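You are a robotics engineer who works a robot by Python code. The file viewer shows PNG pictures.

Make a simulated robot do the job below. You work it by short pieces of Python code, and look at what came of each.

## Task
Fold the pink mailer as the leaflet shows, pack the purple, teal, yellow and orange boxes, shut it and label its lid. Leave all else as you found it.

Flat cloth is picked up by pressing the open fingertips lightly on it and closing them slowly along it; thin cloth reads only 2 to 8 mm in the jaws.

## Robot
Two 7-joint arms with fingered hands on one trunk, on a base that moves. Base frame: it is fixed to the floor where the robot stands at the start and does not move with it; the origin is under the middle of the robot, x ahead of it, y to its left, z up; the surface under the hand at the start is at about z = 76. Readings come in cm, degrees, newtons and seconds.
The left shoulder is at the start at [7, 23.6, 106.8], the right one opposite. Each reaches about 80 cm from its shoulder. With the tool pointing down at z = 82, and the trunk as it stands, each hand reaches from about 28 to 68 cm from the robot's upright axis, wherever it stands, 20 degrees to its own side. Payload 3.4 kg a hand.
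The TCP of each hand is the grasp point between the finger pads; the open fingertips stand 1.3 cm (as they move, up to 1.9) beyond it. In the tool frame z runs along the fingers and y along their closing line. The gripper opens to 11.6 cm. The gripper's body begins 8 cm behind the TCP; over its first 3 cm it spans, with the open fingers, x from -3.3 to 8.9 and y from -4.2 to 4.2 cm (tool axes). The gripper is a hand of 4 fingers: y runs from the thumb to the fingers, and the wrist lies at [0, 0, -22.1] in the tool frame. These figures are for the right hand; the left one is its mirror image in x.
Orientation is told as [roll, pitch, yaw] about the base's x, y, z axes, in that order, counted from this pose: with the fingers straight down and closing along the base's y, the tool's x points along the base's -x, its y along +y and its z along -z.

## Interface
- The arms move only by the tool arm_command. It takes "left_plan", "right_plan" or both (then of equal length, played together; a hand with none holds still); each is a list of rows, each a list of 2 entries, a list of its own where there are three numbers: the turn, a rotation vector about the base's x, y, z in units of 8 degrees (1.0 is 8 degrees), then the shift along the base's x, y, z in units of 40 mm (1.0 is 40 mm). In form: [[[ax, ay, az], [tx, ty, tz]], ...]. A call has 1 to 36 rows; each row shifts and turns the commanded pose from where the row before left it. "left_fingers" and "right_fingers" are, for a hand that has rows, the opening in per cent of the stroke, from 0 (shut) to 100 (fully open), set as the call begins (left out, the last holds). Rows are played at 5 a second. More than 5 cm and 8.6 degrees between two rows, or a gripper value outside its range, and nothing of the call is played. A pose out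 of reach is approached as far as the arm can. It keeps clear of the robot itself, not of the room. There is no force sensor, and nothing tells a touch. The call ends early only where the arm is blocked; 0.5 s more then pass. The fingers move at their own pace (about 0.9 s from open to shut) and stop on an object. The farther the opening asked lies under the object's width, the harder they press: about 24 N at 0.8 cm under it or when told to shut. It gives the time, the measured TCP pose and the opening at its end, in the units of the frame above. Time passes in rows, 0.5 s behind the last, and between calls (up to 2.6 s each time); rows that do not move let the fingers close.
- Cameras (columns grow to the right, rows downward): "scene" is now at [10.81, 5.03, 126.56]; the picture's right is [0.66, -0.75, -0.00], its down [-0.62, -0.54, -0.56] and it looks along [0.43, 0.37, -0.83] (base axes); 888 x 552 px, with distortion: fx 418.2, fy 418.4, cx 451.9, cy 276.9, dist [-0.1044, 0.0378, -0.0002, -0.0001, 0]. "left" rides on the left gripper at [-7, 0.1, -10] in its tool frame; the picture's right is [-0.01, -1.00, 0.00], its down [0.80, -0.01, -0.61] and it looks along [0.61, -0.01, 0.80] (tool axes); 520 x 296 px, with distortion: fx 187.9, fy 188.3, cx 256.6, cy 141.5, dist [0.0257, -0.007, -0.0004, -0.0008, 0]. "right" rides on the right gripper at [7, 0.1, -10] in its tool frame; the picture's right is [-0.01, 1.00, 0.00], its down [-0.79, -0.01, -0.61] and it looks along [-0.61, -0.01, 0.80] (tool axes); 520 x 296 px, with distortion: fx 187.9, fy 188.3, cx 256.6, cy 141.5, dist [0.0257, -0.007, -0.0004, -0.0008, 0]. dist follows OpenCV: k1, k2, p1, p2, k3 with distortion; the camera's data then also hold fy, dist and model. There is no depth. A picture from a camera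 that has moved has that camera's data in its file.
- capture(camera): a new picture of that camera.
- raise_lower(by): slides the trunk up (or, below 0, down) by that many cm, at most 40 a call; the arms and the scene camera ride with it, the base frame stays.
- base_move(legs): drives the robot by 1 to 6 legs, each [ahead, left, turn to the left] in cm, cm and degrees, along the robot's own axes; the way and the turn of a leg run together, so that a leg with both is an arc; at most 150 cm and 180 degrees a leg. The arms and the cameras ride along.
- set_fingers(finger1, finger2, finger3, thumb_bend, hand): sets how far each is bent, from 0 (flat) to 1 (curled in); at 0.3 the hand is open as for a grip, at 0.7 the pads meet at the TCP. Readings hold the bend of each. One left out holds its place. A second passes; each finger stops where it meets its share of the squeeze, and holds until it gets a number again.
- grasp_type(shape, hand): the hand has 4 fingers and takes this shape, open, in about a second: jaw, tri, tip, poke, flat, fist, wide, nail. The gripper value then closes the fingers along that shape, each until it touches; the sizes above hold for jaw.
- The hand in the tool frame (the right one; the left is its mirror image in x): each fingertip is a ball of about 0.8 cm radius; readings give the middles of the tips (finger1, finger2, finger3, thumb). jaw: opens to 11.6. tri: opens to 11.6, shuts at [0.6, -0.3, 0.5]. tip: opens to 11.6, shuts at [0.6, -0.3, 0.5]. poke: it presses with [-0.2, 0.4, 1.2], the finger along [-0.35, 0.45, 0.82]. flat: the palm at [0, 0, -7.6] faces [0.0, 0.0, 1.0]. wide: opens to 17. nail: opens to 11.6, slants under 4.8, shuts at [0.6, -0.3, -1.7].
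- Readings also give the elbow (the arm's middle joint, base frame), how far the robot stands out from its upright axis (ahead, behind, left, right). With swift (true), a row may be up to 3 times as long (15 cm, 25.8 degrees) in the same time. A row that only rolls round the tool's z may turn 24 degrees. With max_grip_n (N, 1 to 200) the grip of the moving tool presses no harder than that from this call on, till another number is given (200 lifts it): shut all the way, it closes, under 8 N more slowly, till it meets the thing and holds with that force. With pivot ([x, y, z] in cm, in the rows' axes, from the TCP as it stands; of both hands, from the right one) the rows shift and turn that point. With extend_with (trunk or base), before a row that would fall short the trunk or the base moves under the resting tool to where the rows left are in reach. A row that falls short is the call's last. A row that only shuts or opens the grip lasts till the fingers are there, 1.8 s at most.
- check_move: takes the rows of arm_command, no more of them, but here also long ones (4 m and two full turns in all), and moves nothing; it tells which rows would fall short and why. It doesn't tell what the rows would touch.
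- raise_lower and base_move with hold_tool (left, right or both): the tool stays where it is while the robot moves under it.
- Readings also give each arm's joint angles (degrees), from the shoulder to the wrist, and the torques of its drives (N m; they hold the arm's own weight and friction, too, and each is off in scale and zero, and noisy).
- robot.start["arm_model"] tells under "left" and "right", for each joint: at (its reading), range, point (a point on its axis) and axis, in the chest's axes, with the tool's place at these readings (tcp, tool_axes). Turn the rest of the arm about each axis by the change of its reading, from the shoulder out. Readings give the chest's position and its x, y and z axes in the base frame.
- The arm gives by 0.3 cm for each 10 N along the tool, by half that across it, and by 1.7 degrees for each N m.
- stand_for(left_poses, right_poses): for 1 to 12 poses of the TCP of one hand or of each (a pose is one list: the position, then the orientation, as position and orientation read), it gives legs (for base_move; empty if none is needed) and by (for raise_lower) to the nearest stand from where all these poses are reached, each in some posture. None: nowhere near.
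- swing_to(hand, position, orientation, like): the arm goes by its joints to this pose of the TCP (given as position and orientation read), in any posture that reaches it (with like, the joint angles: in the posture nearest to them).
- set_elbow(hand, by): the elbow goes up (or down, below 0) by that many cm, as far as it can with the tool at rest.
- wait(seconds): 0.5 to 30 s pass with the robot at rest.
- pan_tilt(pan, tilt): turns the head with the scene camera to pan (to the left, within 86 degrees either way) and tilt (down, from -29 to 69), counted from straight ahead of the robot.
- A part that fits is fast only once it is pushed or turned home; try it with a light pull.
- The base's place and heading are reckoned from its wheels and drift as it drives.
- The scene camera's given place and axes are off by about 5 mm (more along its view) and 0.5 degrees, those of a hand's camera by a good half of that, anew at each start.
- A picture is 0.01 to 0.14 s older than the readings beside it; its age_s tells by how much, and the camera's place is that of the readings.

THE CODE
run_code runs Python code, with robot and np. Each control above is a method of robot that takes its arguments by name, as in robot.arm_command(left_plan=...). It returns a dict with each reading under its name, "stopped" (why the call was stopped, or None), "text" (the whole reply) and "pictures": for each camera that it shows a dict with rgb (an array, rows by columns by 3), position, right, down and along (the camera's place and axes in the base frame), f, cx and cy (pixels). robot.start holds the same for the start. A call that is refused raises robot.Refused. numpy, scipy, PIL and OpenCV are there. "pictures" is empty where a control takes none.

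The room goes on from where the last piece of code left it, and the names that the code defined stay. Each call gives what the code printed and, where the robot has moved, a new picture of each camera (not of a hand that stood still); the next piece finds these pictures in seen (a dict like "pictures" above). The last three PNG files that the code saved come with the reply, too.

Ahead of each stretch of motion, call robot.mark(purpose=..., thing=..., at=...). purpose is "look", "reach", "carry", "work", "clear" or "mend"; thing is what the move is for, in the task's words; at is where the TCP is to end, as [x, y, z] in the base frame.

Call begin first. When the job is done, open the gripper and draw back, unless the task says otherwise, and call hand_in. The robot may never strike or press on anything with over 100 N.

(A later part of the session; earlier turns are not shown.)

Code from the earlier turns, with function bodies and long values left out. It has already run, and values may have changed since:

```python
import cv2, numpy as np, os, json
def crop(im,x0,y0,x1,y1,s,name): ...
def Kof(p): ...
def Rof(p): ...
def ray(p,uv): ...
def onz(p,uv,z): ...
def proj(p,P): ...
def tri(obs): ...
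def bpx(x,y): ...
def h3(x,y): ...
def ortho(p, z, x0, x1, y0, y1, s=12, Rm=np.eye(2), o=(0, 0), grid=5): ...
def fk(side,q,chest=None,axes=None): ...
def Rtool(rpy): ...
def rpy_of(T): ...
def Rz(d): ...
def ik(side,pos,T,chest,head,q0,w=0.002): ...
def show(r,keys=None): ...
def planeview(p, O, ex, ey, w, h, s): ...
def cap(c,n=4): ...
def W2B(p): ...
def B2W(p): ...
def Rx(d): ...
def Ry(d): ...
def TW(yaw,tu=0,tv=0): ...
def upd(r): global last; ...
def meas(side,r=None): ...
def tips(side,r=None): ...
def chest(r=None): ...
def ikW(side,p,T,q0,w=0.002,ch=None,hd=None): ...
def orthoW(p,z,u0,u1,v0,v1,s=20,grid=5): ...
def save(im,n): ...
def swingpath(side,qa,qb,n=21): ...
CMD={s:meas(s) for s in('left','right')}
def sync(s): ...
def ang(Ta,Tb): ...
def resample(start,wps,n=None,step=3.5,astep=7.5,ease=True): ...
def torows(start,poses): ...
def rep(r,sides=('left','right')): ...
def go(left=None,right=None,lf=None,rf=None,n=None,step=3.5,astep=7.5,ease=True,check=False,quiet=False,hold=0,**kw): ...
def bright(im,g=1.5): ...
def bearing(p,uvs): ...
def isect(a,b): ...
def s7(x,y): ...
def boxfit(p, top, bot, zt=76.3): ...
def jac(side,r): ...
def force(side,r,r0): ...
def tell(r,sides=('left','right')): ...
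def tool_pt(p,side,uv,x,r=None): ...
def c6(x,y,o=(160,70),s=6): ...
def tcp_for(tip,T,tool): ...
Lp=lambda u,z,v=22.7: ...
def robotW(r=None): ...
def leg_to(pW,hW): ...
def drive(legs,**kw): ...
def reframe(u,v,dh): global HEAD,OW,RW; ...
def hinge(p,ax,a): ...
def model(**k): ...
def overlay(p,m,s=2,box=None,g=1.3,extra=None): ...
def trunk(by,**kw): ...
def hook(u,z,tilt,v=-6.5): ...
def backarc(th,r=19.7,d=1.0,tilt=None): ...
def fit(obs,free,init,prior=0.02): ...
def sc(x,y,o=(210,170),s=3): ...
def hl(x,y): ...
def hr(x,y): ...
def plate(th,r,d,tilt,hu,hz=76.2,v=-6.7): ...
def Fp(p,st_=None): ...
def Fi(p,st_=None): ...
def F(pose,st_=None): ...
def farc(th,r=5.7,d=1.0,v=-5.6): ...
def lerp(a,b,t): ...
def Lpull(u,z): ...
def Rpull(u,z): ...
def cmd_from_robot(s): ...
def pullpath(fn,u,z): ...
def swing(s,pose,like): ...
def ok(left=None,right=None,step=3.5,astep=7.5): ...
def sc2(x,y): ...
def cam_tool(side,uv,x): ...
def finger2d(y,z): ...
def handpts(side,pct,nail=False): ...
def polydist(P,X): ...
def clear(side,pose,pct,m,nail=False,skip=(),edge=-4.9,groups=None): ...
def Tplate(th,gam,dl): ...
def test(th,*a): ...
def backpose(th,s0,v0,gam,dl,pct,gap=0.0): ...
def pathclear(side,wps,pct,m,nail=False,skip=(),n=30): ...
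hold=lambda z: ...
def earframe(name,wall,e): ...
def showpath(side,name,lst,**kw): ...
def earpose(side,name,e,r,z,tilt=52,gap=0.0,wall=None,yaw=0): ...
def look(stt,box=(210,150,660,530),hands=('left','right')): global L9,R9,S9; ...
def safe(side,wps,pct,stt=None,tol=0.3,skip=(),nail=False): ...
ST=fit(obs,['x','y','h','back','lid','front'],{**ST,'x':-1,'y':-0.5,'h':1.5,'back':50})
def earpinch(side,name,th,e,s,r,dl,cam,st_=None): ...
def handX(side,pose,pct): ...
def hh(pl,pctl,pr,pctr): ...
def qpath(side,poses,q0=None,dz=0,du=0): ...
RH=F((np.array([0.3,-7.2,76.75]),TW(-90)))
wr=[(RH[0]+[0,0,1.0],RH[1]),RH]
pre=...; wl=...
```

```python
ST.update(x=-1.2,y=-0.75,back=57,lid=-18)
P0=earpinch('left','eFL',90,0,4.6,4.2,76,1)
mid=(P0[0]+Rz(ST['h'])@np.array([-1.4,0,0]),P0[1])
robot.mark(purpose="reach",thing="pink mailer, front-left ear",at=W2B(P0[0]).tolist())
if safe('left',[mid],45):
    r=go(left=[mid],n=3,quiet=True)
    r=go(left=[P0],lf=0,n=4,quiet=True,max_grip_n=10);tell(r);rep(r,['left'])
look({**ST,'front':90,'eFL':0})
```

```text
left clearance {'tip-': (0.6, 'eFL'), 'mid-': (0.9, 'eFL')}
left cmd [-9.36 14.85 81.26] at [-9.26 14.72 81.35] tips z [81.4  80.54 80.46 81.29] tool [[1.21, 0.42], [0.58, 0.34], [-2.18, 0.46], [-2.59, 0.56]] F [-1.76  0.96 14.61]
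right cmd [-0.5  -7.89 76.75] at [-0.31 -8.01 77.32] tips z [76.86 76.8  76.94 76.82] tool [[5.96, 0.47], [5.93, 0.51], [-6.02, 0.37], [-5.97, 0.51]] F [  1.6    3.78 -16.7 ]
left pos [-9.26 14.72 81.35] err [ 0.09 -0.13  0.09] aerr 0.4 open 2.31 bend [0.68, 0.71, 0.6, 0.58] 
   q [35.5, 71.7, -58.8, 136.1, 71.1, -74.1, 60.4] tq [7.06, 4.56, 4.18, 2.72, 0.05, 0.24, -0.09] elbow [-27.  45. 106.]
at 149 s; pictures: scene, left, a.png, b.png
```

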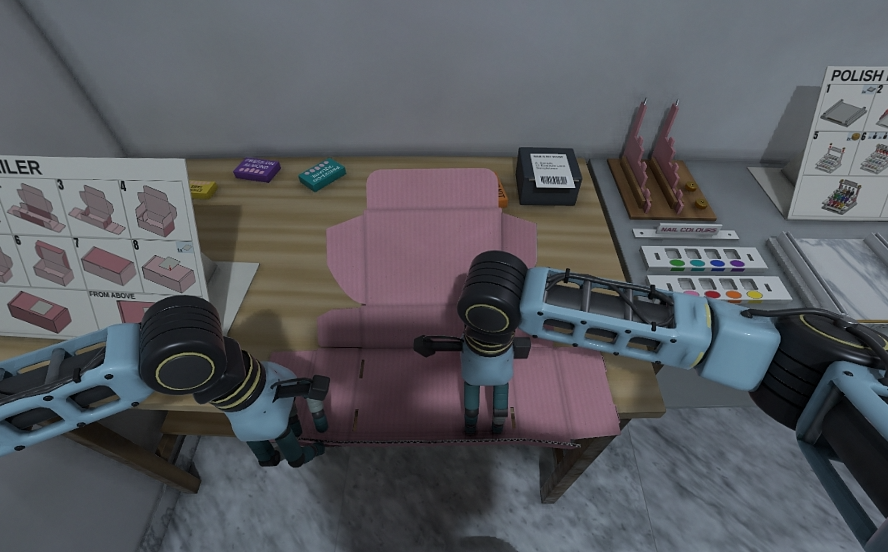

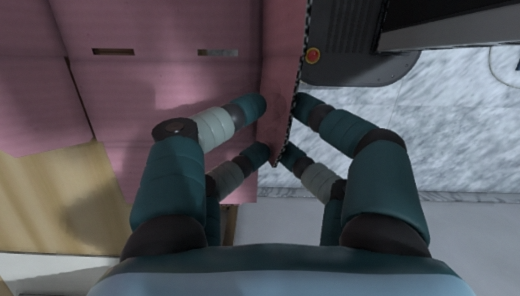

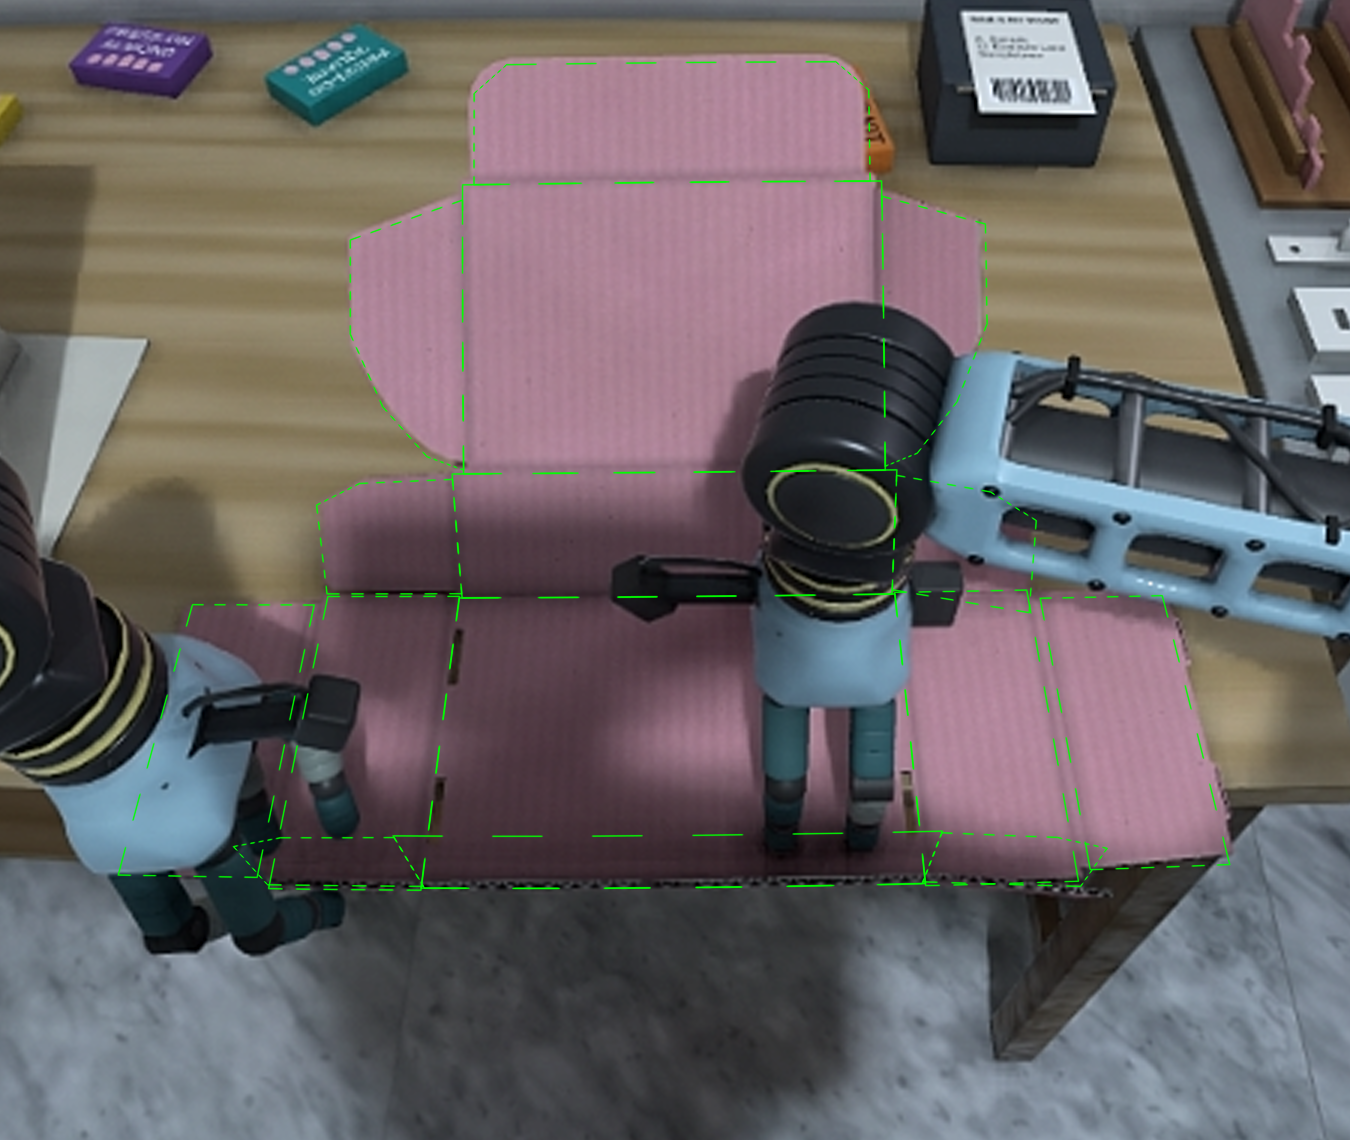

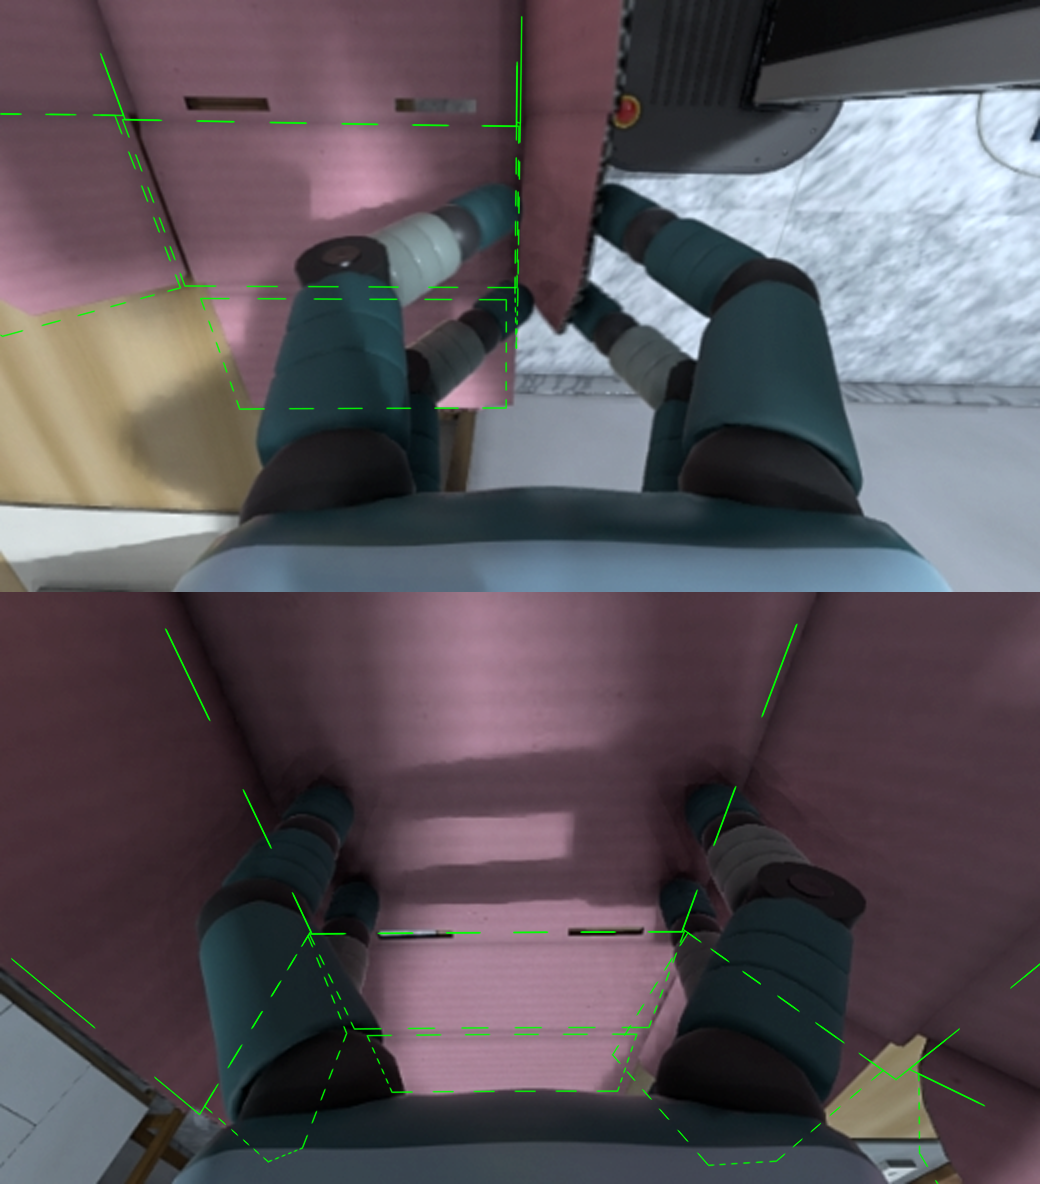

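```python
r=upd(robot.wait(seconds=0.5));tell(r,['left']);print(r['left_bend'],r['left_opening'])
L9=cap('left');save(overlay(L9,model(**{**ST,'front':80,'eFL':0}),3),'b.png')
```

```text
left cmd [-9.36 14.85 81.26] at [-9.27 14.76 81.33] tips z [81.79 80.75 80.53 81.5 ] tool [[-0.06, 0.01], [0.06, 0.13], [-1.45, 0.36], [-1.59, 0.31]] F [-1.78  1.32 16.38]
[0.75, 0.74, 0.67, 0.62] 1.47
at 150 s; pictures: scene, left, b.png
```

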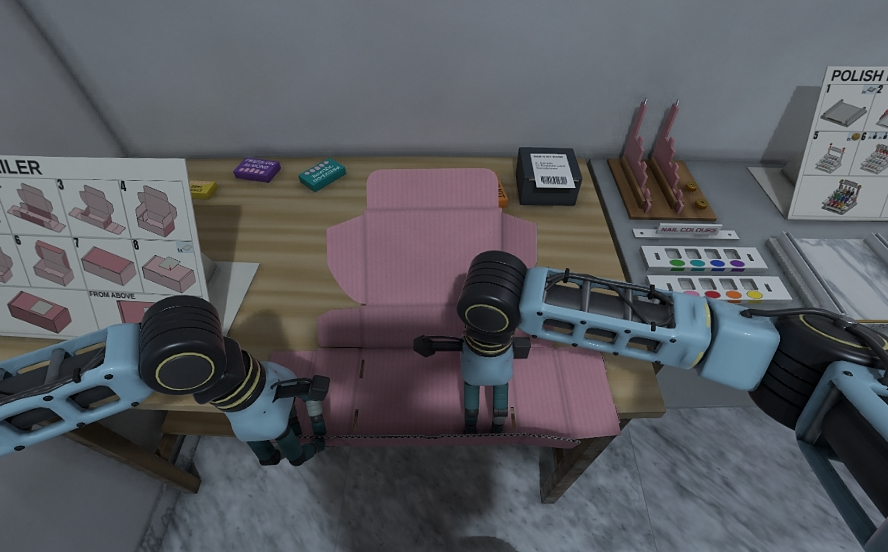

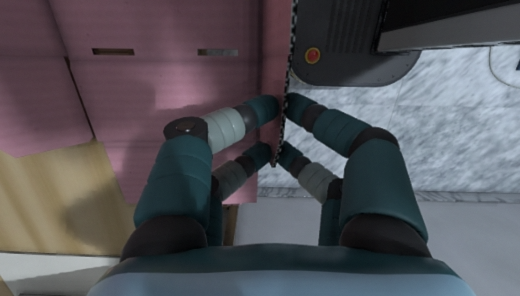

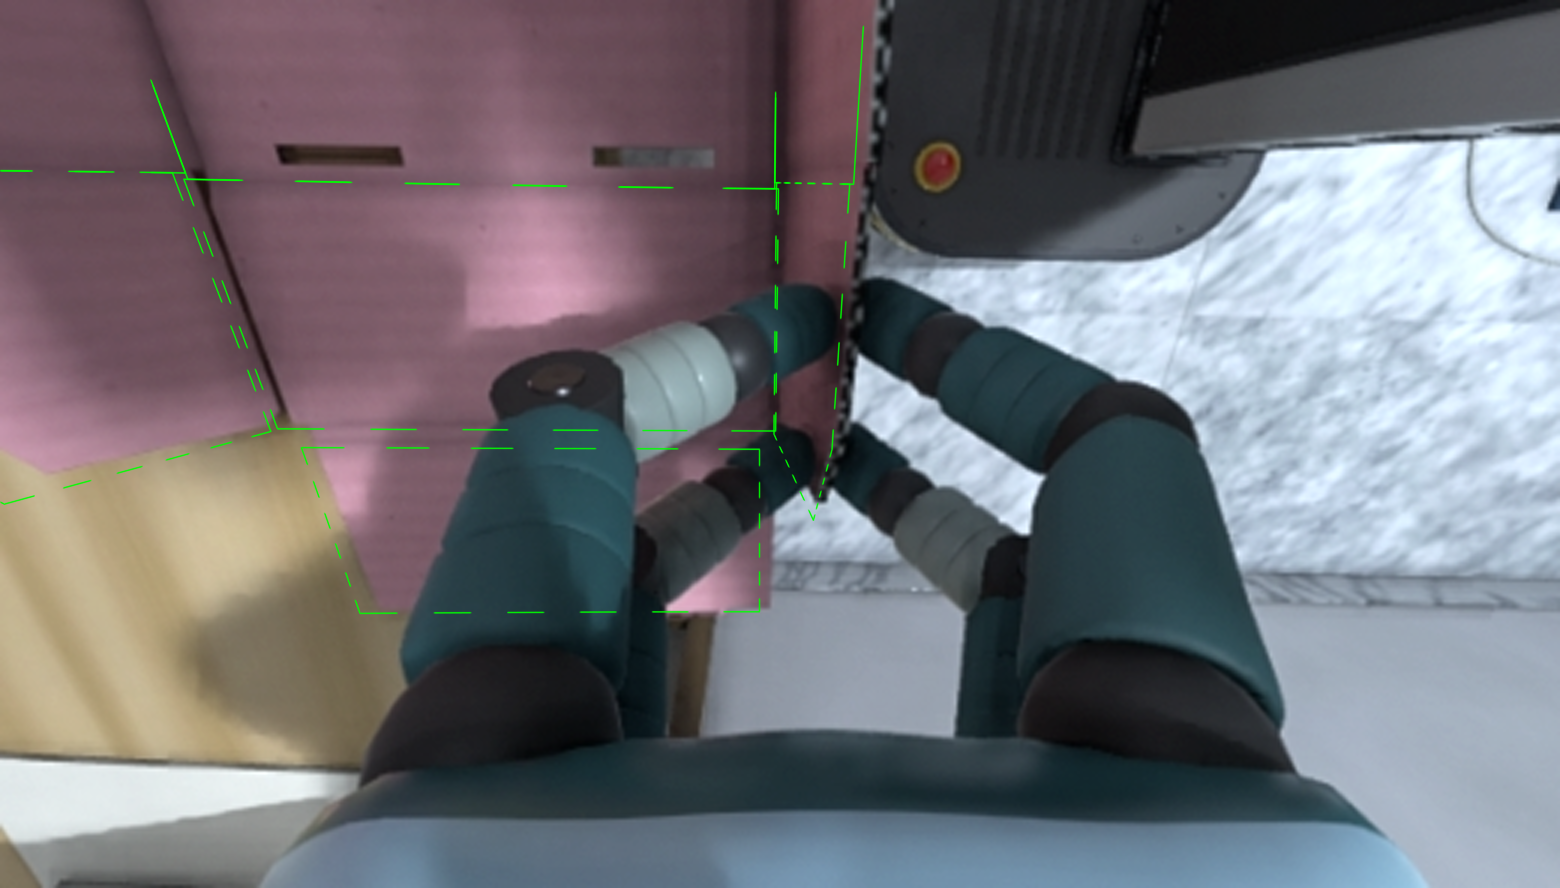

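```python
def earpath(side,name,cam,es,ths,dls,offs=None,s=4.6,r=4.2):
    out=[]
    for i,(e,th,dl) in enumerate(zip(es,ths,dls)):
        p,T=earpinch(side,name,th,e,s,r,dl,cam)
        if offs is not None: p=p-offs[i]*Rz(ST['h'])@earframe(name,th,e)[3]
        out.append((p,T))
    return out
es=np.linspace(0,124,17);PP=earpath('left','eFL',1,es,np.interp(es,[0,60,124],[90,84,72]),np.interp(es,[0,124],[76,80]),np.interp(es,[0,60,124],[0,0.5,0.5]))
robot.mark(purpose="work",thing="pink mailer, fold the front-left ear in",at=W2B(PP[-1][0]).tolist())
if ok(left=PP[1:],astep=8.2):
    r=go(left=PP[1:10],astep=8,ease=False,quiet=True);tell(r);rep(r,['left'])
look({**ST,'front':82,'eFL':70},hands=('left',))
```

```text
left cmd [-5.79 11.65 81.79] at [-5.7  11.48 81.98] tips z [82.14 81.61 81.48 81.76] tool [[0.13, 0.0], [0.04, 0.22], [-1.55, 0.28], [-1.38, 0.32]] F [-1.89  1.29 15.36]
right cmd [-0.5  -7.89 76.75] at [-0.29 -7.98 77.32] tips z [76.87 76.81 76.75 76.81] tool [[5.96, 0.47], [5.93, 0.51], [-6.03, 0.55], [-6.05, 0.51]] F [  1.57   1.88 -18.1 ]
left pos [-5.7  11.48 81.98] err [ 0.09 -0.17  0.19] aerr 0.4 open 1.32 bend [0.74, 0.74, 0.66, 0.64] 
   q [48.9, 51.6, -66.4, 125.0, 68.8, -93.3, -1.7] tq [9.25, 2.7, 3.3, 2.53, -0.14, -0.67, -0.39] elbow [-19.  40. 102.]
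at 152 s; pictures: scene, left, a.png, b.png
```

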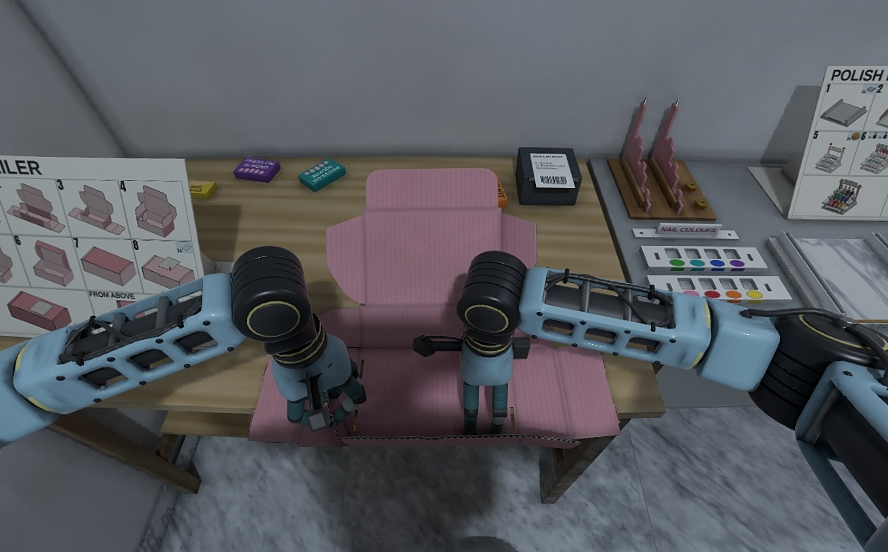

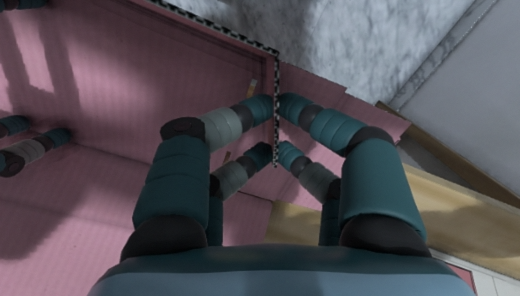

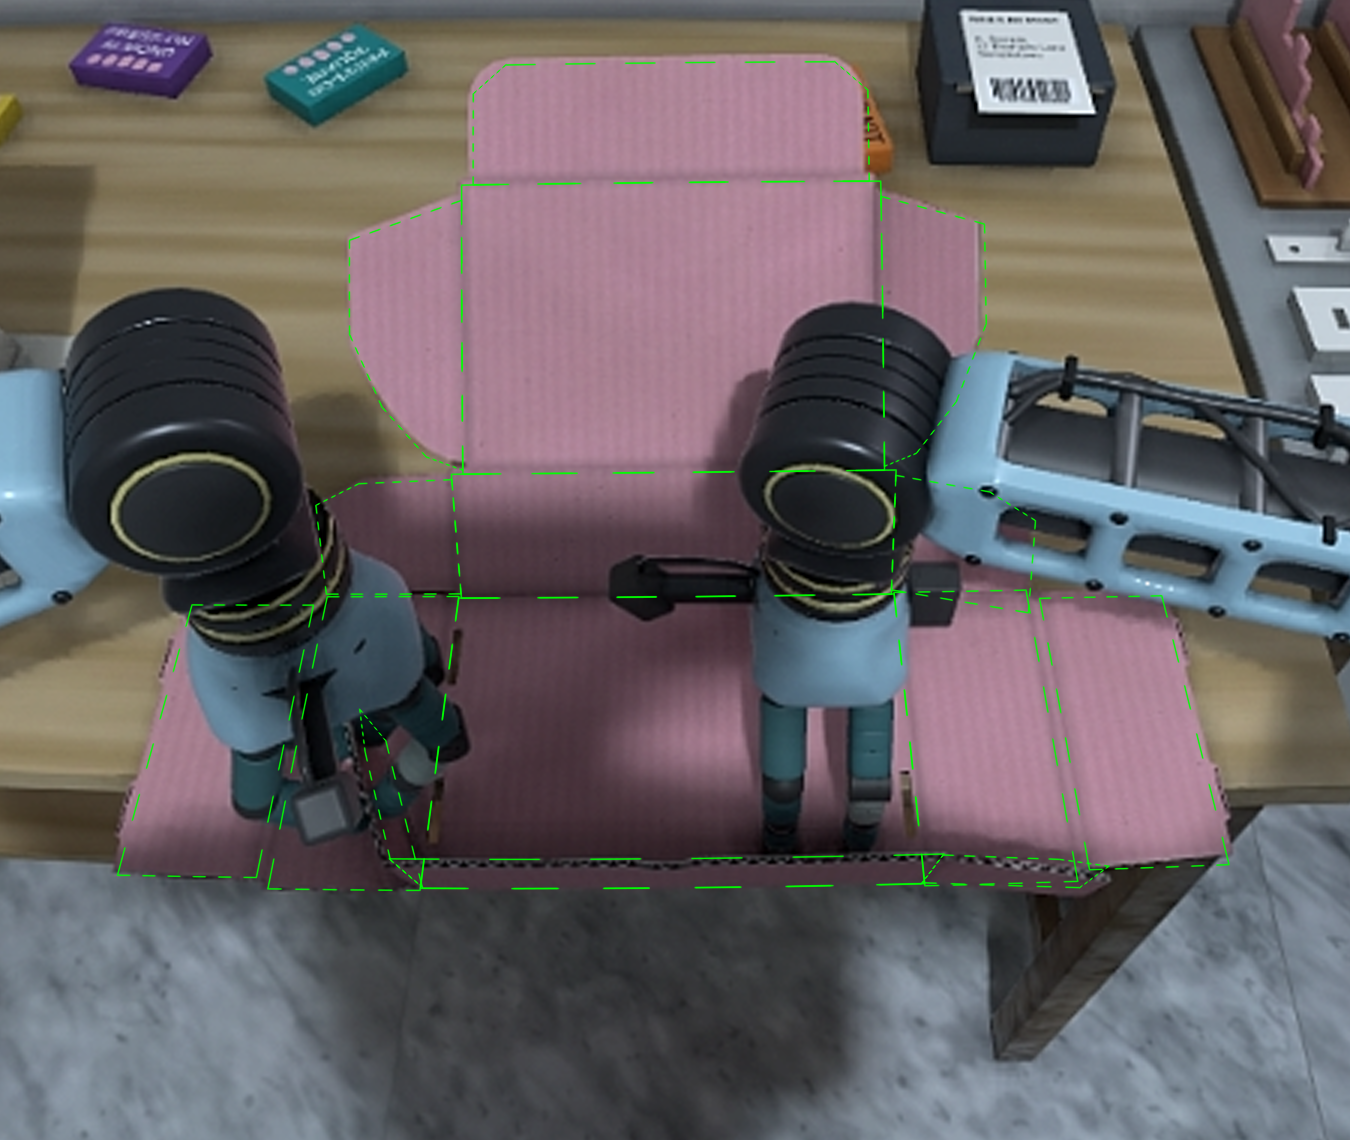

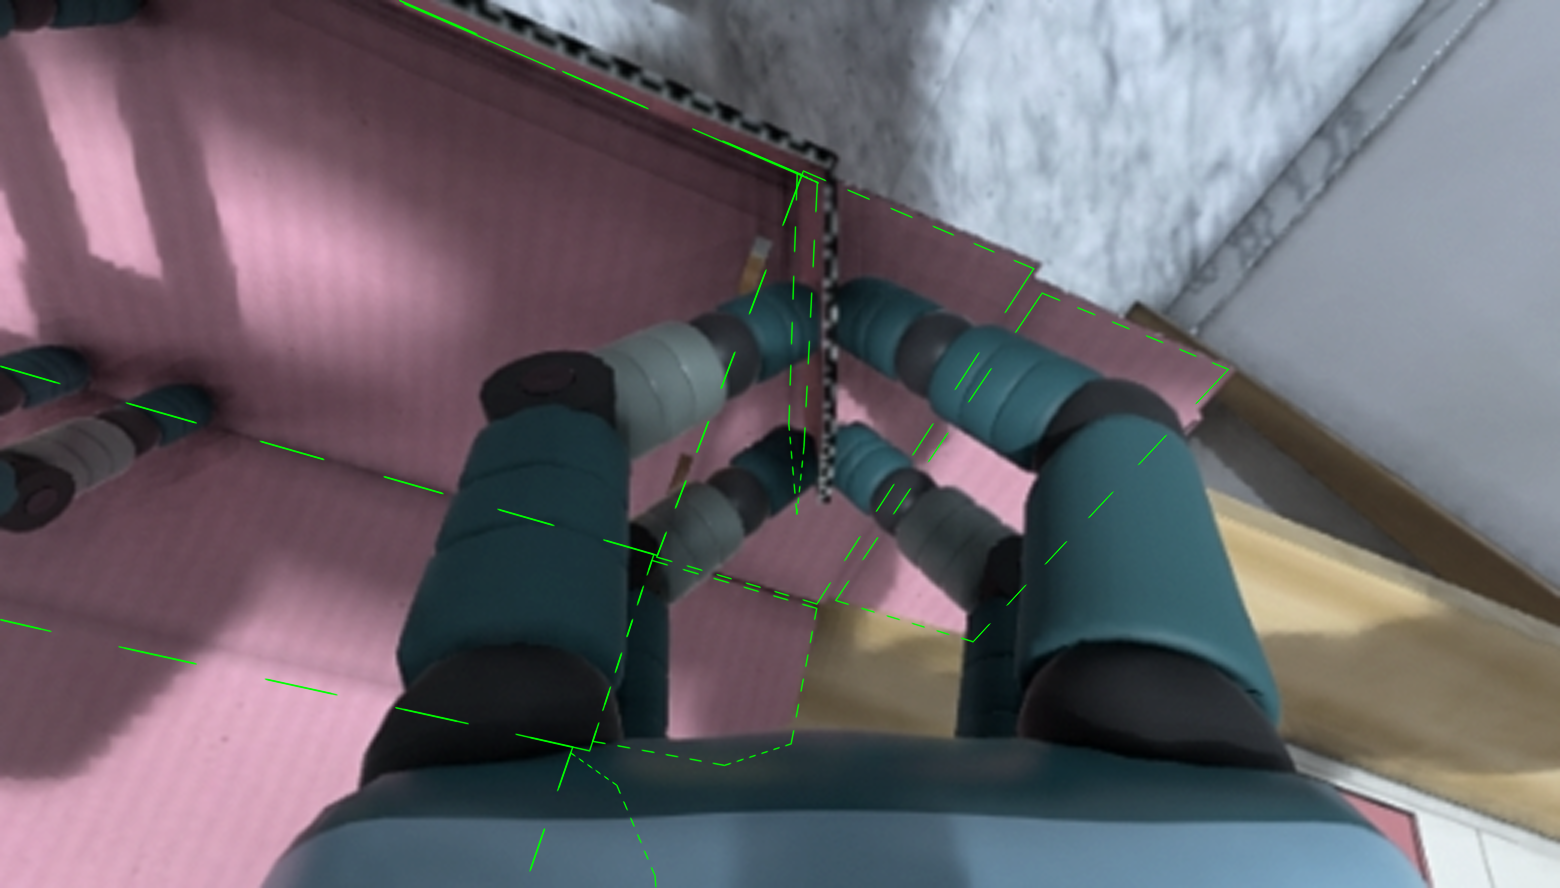

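```python
es2=np.linspace(69.75,128,8)[1:]
PP2=earpath('left','eFL',1,es2,np.interp(es2,[60,124],[84,72]),np.interp(es2,[0,124],[76,80]),[0.6]*7)
if ok(left=PP2,astep=8.5):
    r=go(left=PP2,astep=8.5,ease=False,quiet=True);tell(r)
La=cap('left');save(overlay(La,model(**{**ST,'front':72,'eFL':128}),2),'c.png')
ST.update(eFL=64)
rel=earpath('left','eFL',1,[112],[68],[80],[0.2])[0]
up=(rel[0]+[-0.6,0.8,5.5],rel[1])
B0=earpinch('left','eBL',57,0,4.5,4.3,58,-1);B0=(B0[0],earpinch('left','eBL',63,0,4.5,4.3,58,-1)[1])
preB=(B0[0]-4.5*B0[1][:,2],B0[1])
way=resample(up,[preB],2,ease=False)[0];way=(way[0]+[0,3,1.5],way[1])
wl=[rel,up,way,preB]
print(up[0],way[0],preB[0],ang(up[1],preB[1]))
print(qpath('left',resample(CMD['left'],wl,24,ease=False))[0][[3,8,12,16,20,23]].round())
print(pathclear('left',wl,25,model(**ST),skip=('eFL','front')),ok(left=wl),min(hh(p,25,RH,90) for p in resample(CMD['left'],wl,24,ease=False)))
```

```text
left cmd [-7.86  7.46 81.94] at [-7.77  7.18 82.05] tips z [81.75 81.95 82.24 81.91] tool [[0.21, 0.11], [-0.09, 0.28], [-1.55, 0.28], [-1.4, 0.27]] F [-6.07  2.59 15.3 ]
right cmd [-0.5  -7.89 76.75] at [-0.33 -7.98 77.31] tips z [76.92 76.79 76.79 76.93] tool [[6.0, 0.39], [6.06, 0.52], [-6.0, 0.52], [-6.01, 0.38]] F [  2.59   0.14 -17.57]
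[-8.08  9.59 87.85] [ 1.17 16.81 87.28] [10.41 18.03 83.7 ] 76.1156717226002
[[  55.   46.  -81.  137.   49.  -99.  -24.]
 [  59.   58.  -70.  139.   65.  -91.  -43.]
 [  57.   67.  -65.  126.   81.  -78.  -76.]
 [  56.   62.  -63.  105.   96.  -79. -108.]
 [  59.   49.  -62.   78.  104.  -89. -136.]
 [  65.   33.  -64.   46.  104. -101. -160.]]
{'tip-': (0.9, 'wL'), 'mid-': (1.0, 'wL'), 'prox-': (1.4, 'wL')} True 6.0
at 154 s; pictures: scene, left, c.png
```

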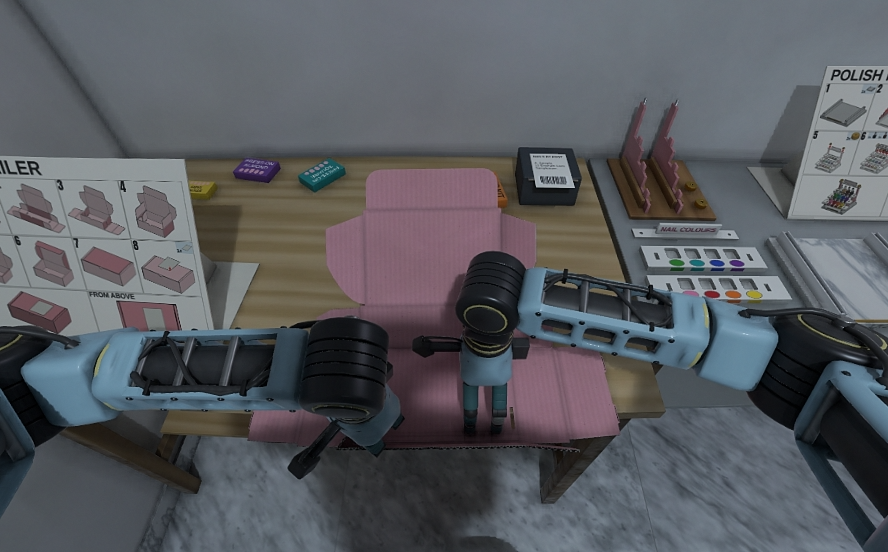

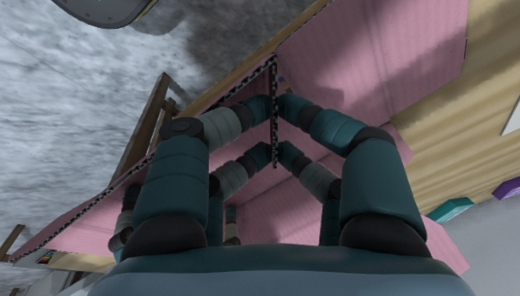

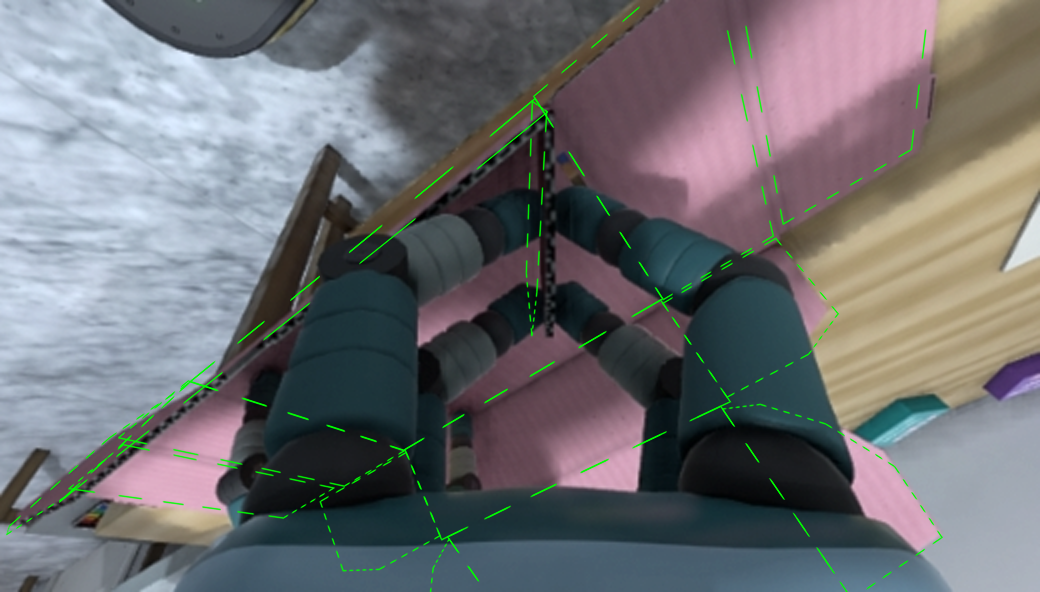

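```python
S9=cap('scene')
LEAF=np.array([[4.3,33,76],[19.3,32.4,103],[19.3,90,103],[4.3,90,76.]])
im=overlay(S9,{'leaf':np.array([[4.3,33,76],[19.3,32.4,103],[19.3,55,103],[4.3,55,76.]])},3,(0,130,330,400));save(im,'a.png')
def armX(side,q,ch=None):
    c,ax=chest();c=c if ch is None else ch
    p,T,pts=fk(side,q,c,ax);P=B2W(pts)
    X=np.r_[np.linspace(P[1],P[3],8),np.linspace(P[3],P[5],10)];return X,np.r_[[6.5]*8,[5.5]*10]
def leafclear(poses,pct,q0=None,side='left'):
    Q,err=qpath(side,poses,q0);best=99
    for p,q in zip(poses,Q):
        X,r1=handX(side,p,pct);Y,r2=armX(side,q)
        best=min(best,(polydist(LEAF,np.r_[X,Y])-np.r_[r1,r2]).min())
    return round(float(best),1),err
print(leafclear(resample(CMD['left'],wl,24,ease=False),25))
for tht in(63,72,80):
  for dl in(58,64,70):
    for s_,r_ in((4.5,4.3),(3.8,4.9)):
        B0=(earpinch('left','eBL',57,0,s_,r_,dl,-1)[0],earpinch('left','eBL',tht,0,s_,r_,dl,-1)[1])
        preB=(B0[0]-3.5*B0[1][:,2],B0[1])
        Ps=resample(up,[preB],10,ease=False)+[B0]
        c1={};
        for t in np.linspace(0,1,6):
            for g,v in clear('left',(preB[0]+(B0[0]-preB[0])*t,B0[1]),25,model(**ST)).items():
                if g not in c1 or v[0]<c1[g][0]: c1[g]=v
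        c2=clear('left',earpinch('left','eBL',tht,0,s_,r_,dl,-1),2,model(**{**ST,'back':tht}),skip=('eBL',))
        print(tht,dl,s_,r_,'leaf',leafclear(Ps,25),{k:v for k,v in c1.items() if v[0]<0.6},{k:v for k,v in c2.items() if v[0]<0.6})
```

```text
(-3.4, 0.0)
63 58 4.5 4.3 leaf (-2.9, 0.0) {} {}
63 58 3.8 4.9 leaf (-3.5, 0.0) {} {}
63 64 4.5 4.3 leaf (-0.6, 0.0) {'mid-': (0.4, 'wL'), 'prox-': (-0.1, 'wL'), 'body': (-0.1, 'wL')} {'prox-': (0.0, 'wL'), 'body': (0.1, 'wL')}
63 64 3.8 4.9 leaf (-1.2, 0.0) {} {}
63 70 4.5 4.3 leaf (1.9, 0.0) {'mid-': (-0.1, 'wL'), 'prox-': (-1.0, 'wL'), 'body': (-0.9, 'wL')} {'prox-': (-0.8, 'wL'), 'body': (-0.7, 'wL')}
63 70 3.8 4.9 leaf (1.3, 0.0) {'mid-': (0.5, 'wL'), 'prox-': (-0.2, 'wL'), 'body': (-0.3, 'wL')} {'prox-': (-0.0, 'wL'), 'body': (-0.1, 'wL')}
72 58 4.5 4.3 leaf (-1.9, 0.0) {'mid-': (0.5, 'wL'), 'prox-': (0.3, 'wL')} {}
72 58 3.8 4.9 leaf (-2.2, 0.0) {} {}
72 64 4.5 4.3 leaf (0.2, 0.0) {'tip-': (0.5, 'wL'), 'mid-': (-0.3, 'wL'), 'prox-': (-0.3, 'wL')} {'prox-': (0.0, 'wL'), 'body': (0.1, 'wL')}
72 64 3.8 4.9 leaf (-0.3, 0.0) {'prox-': (0.5, 'wL')} {}
72 70 4.5 4.3 leaf (2.5, 0.0) {'tip-': (0.3, 'wL'), 'mid-': (-1.0, 'wL'), 'prox-': (-1.0, 'wL'), 'body': (0.5, 'wL')} {'prox-': (-0.8, 'wL'), 'body': (-0.7, 'wL')}
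72 70 3.8 4.9 leaf (2.0, 0.0) {'mid-': (-0.2, 'wL'), 'prox-': (-0.2, 'wL')} {'prox-': (-0.0, 'wL'), 'body': (-0.1, 'wL')}
80 58 4.5 4.3 leaf (0.5, 0.0) {'mid-': (0.2, 'wL'), 'prox-': (0.2, 'wL')} {}
80 58 3.8 4.9 leaf (0.3, 0.0) {'tip-': (0.4, 'eBL')} {}
80 64 4.5 4.3 leaf (2.2, 0.0) {'tip-': (0.4, 'wL'), 'mid-': (-0.4, 'wL'), 'prox-': (-0.4, 'wL')} {'prox-': (0.0, 'wL'), 'body': (0.1, 'wL')}
80 64 3.8 4.9 leaf (1.8, 0.0) {'tip-': (0.4, 'eBL'), 'mid-': (0.4, 'wL'), 'prox-': (0.4, 'wL')} {}
80 70 4.5 4.3 leaf (4.2, 0.0) {'tip-': (0.1, 'wL'), 'mid-': (-1.0, 'wL'), 'prox-': (-0.9, 'wL')} {'prox-': (-0.8, 'wL'), 'body': (-0.7, 'wL')}
80 70 3.8 4.9 leaf (3.8, 0.0) {'tip-': (0.4, 'eBL'), 'mid-': (-0.2, 'wL'), 'prox-': (-0.2, 'wL')} {'prox-': (-0.0, 'wL'), 'body': (-0.1, 'wL')}
at 154 s; pictures: a.png
```

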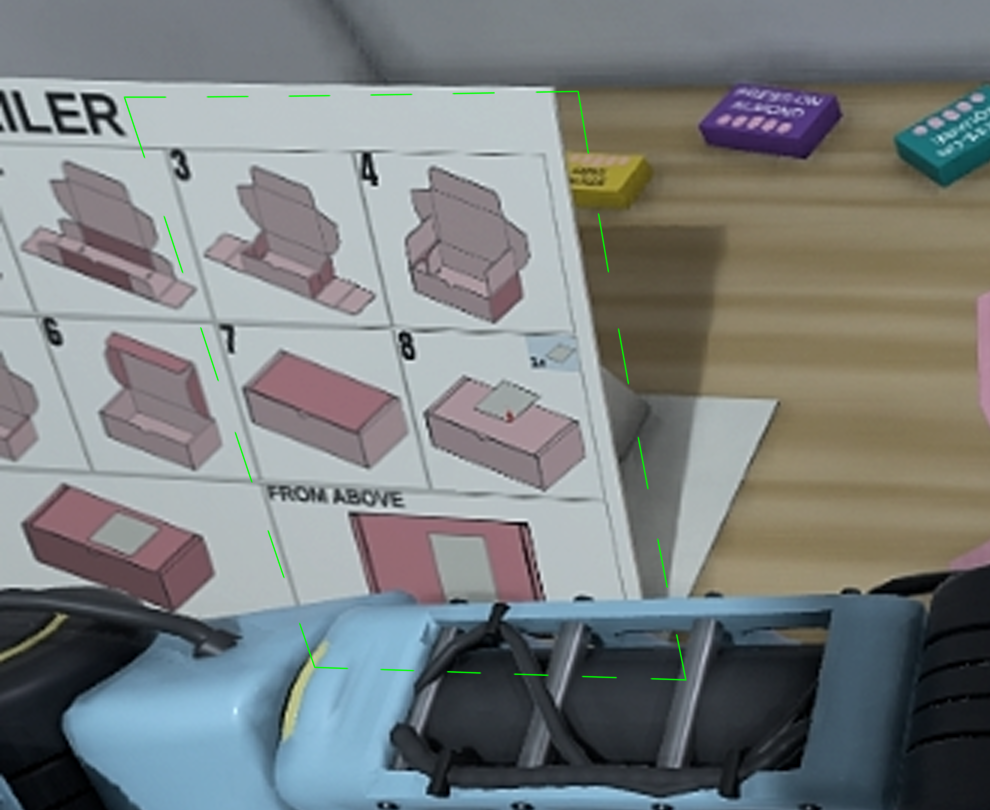

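```python
s_,r_,dl=3.9,4.8,65
Pr=earpinch('left','eBL',57,0,s_,r_,dl,-1);Tb=earpinch('left','eBL',84,0,s_,r_,dl,-1)[1]
tipc=Pr[0]+0.5*Pr[1][:,2];B0=(tipc-0.5*Tb[:,2]+[0.1,0,0],Tb)
preB=(B0[0]-3.6*Pr[1][:,2]+[-0.3,0.3,0],Tb)
way=resample(up,[preB],2,ease=False)[0];way=(way[0]+[0,2,1.5],way[1])
way2=(preB[0]+[-2,1,1.8],resample(up,[preB],8,ease=False)[6][1])
wl=[rel,up,way,way2,preB]
Ps=resample(CMD['left'],wl+[B0],36,ease=False)
print('leaf',leafclear(Ps,32),pathclear('left',wl+[B0],32,model(**ST),skip=('eFL','front'),n=60),ok(left=wl+[B0]))
for p in Ps[-12:]: print(p[0],{k:v for k,v in clear('left',p,32,model(**ST)).items() if v[0]<1})
```

```text
leaf (2.6, 0.0) {'tip+': (1.0, 'eBL'), 'tip-': (1.1, 'eBL'), 'mid-': (0.1, 'wL'), 'prox-': (0.3, 'wL')} True
[ 3.58 16.99 85.82] {}
[ 4.35 17.34 85.57] {}
[ 5.12 17.7  85.31] {}
[ 5.89 18.05 85.05] {}
[ 6.66 18.4  84.8 ] {}
[ 7.43 18.75 84.54] {}
[ 8.14 18.71 84.09] {}
[ 8.81 18.38 83.49] {}
[ 9.47 18.05 82.89] {'mid-': (0.9, 'wL')}
[ 9.44 17.49 82.02] {'mid-': (0.5, 'wL')}
[ 8.88 16.76 80.96] {'mid-': (0.2, 'wL'), 'prox-': (0.7, 'wL')}
[ 8.33 16.03 79.89] {'mid-': (0.1, 'wL'), 'prox-': (0.3, 'wL')}
at 154 s; pictures: scene
```

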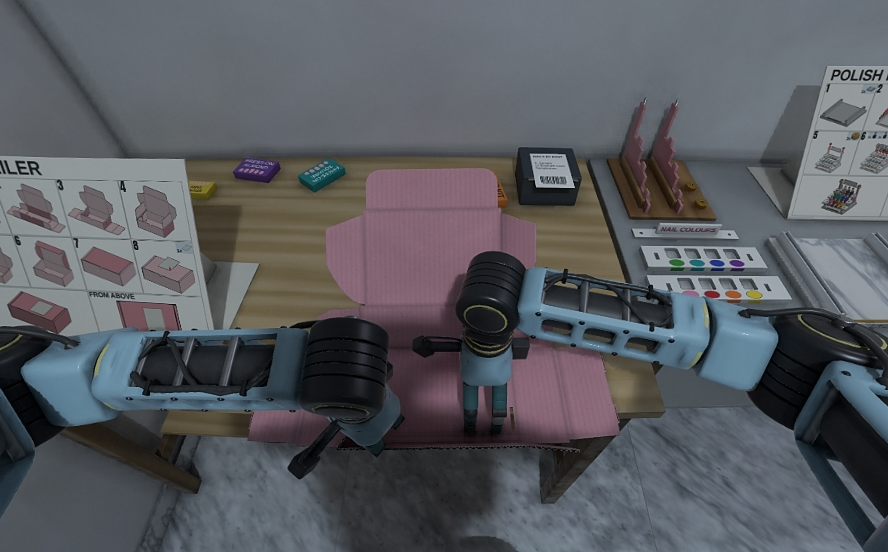

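```python
robot.mark(purpose="clear",thing="pink mailer, front-left ear",at=W2B(up[0]).tolist())
r=go(left=[rel,up],lf=16,n=5,quiet=True)
robot.mark(purpose="reach",thing="pink mailer, back-left ear",at=W2B(B0[0]).tolist())
if not r['stopped']:
    r=go(left=[way,way2,preB],lf=32,astep=8,quiet=True);tell(r);rep(r,['left'])
look(ST,hands=('left',))
```

```text
left cmd [ 9.76 17.9  82.63] at [ 9.99 17.96 82.71] tips z [81.82 83.3  82.89 81.22] tool [[2.57, 0.39], [2.75, 0.55], [-2.68, 0.38], [-2.67, 0.46]] F [ 1.1   0.04 14.74]
right cmd [-0.5  -7.89 76.75] at [-0.34 -7.86 77.44] tips z [76.93 76.93 76.91 76.99] tool [[5.72, 0.52], [5.91, 0.5], [-6.0, 0.52], [-5.89, 0.46]] F [  2.13   2.77 -18.44]
left pos [ 9.99 17.96 82.71] err [0.23 0.06 0.08] aerr 0.2 open 3.67 bend [0.58, 0.57, 0.57, 0.58] 
   q [60.9, 49.5, -67.4, 81.5, 96.7, -79.7, -152.1] tq [13.43, 2.32, 4.9, 2.73, 0.21, 0.09, -0.01] elbow [-16.  39. 105.]
at 159 s; pictures: scene, left, a.png, b.png
```

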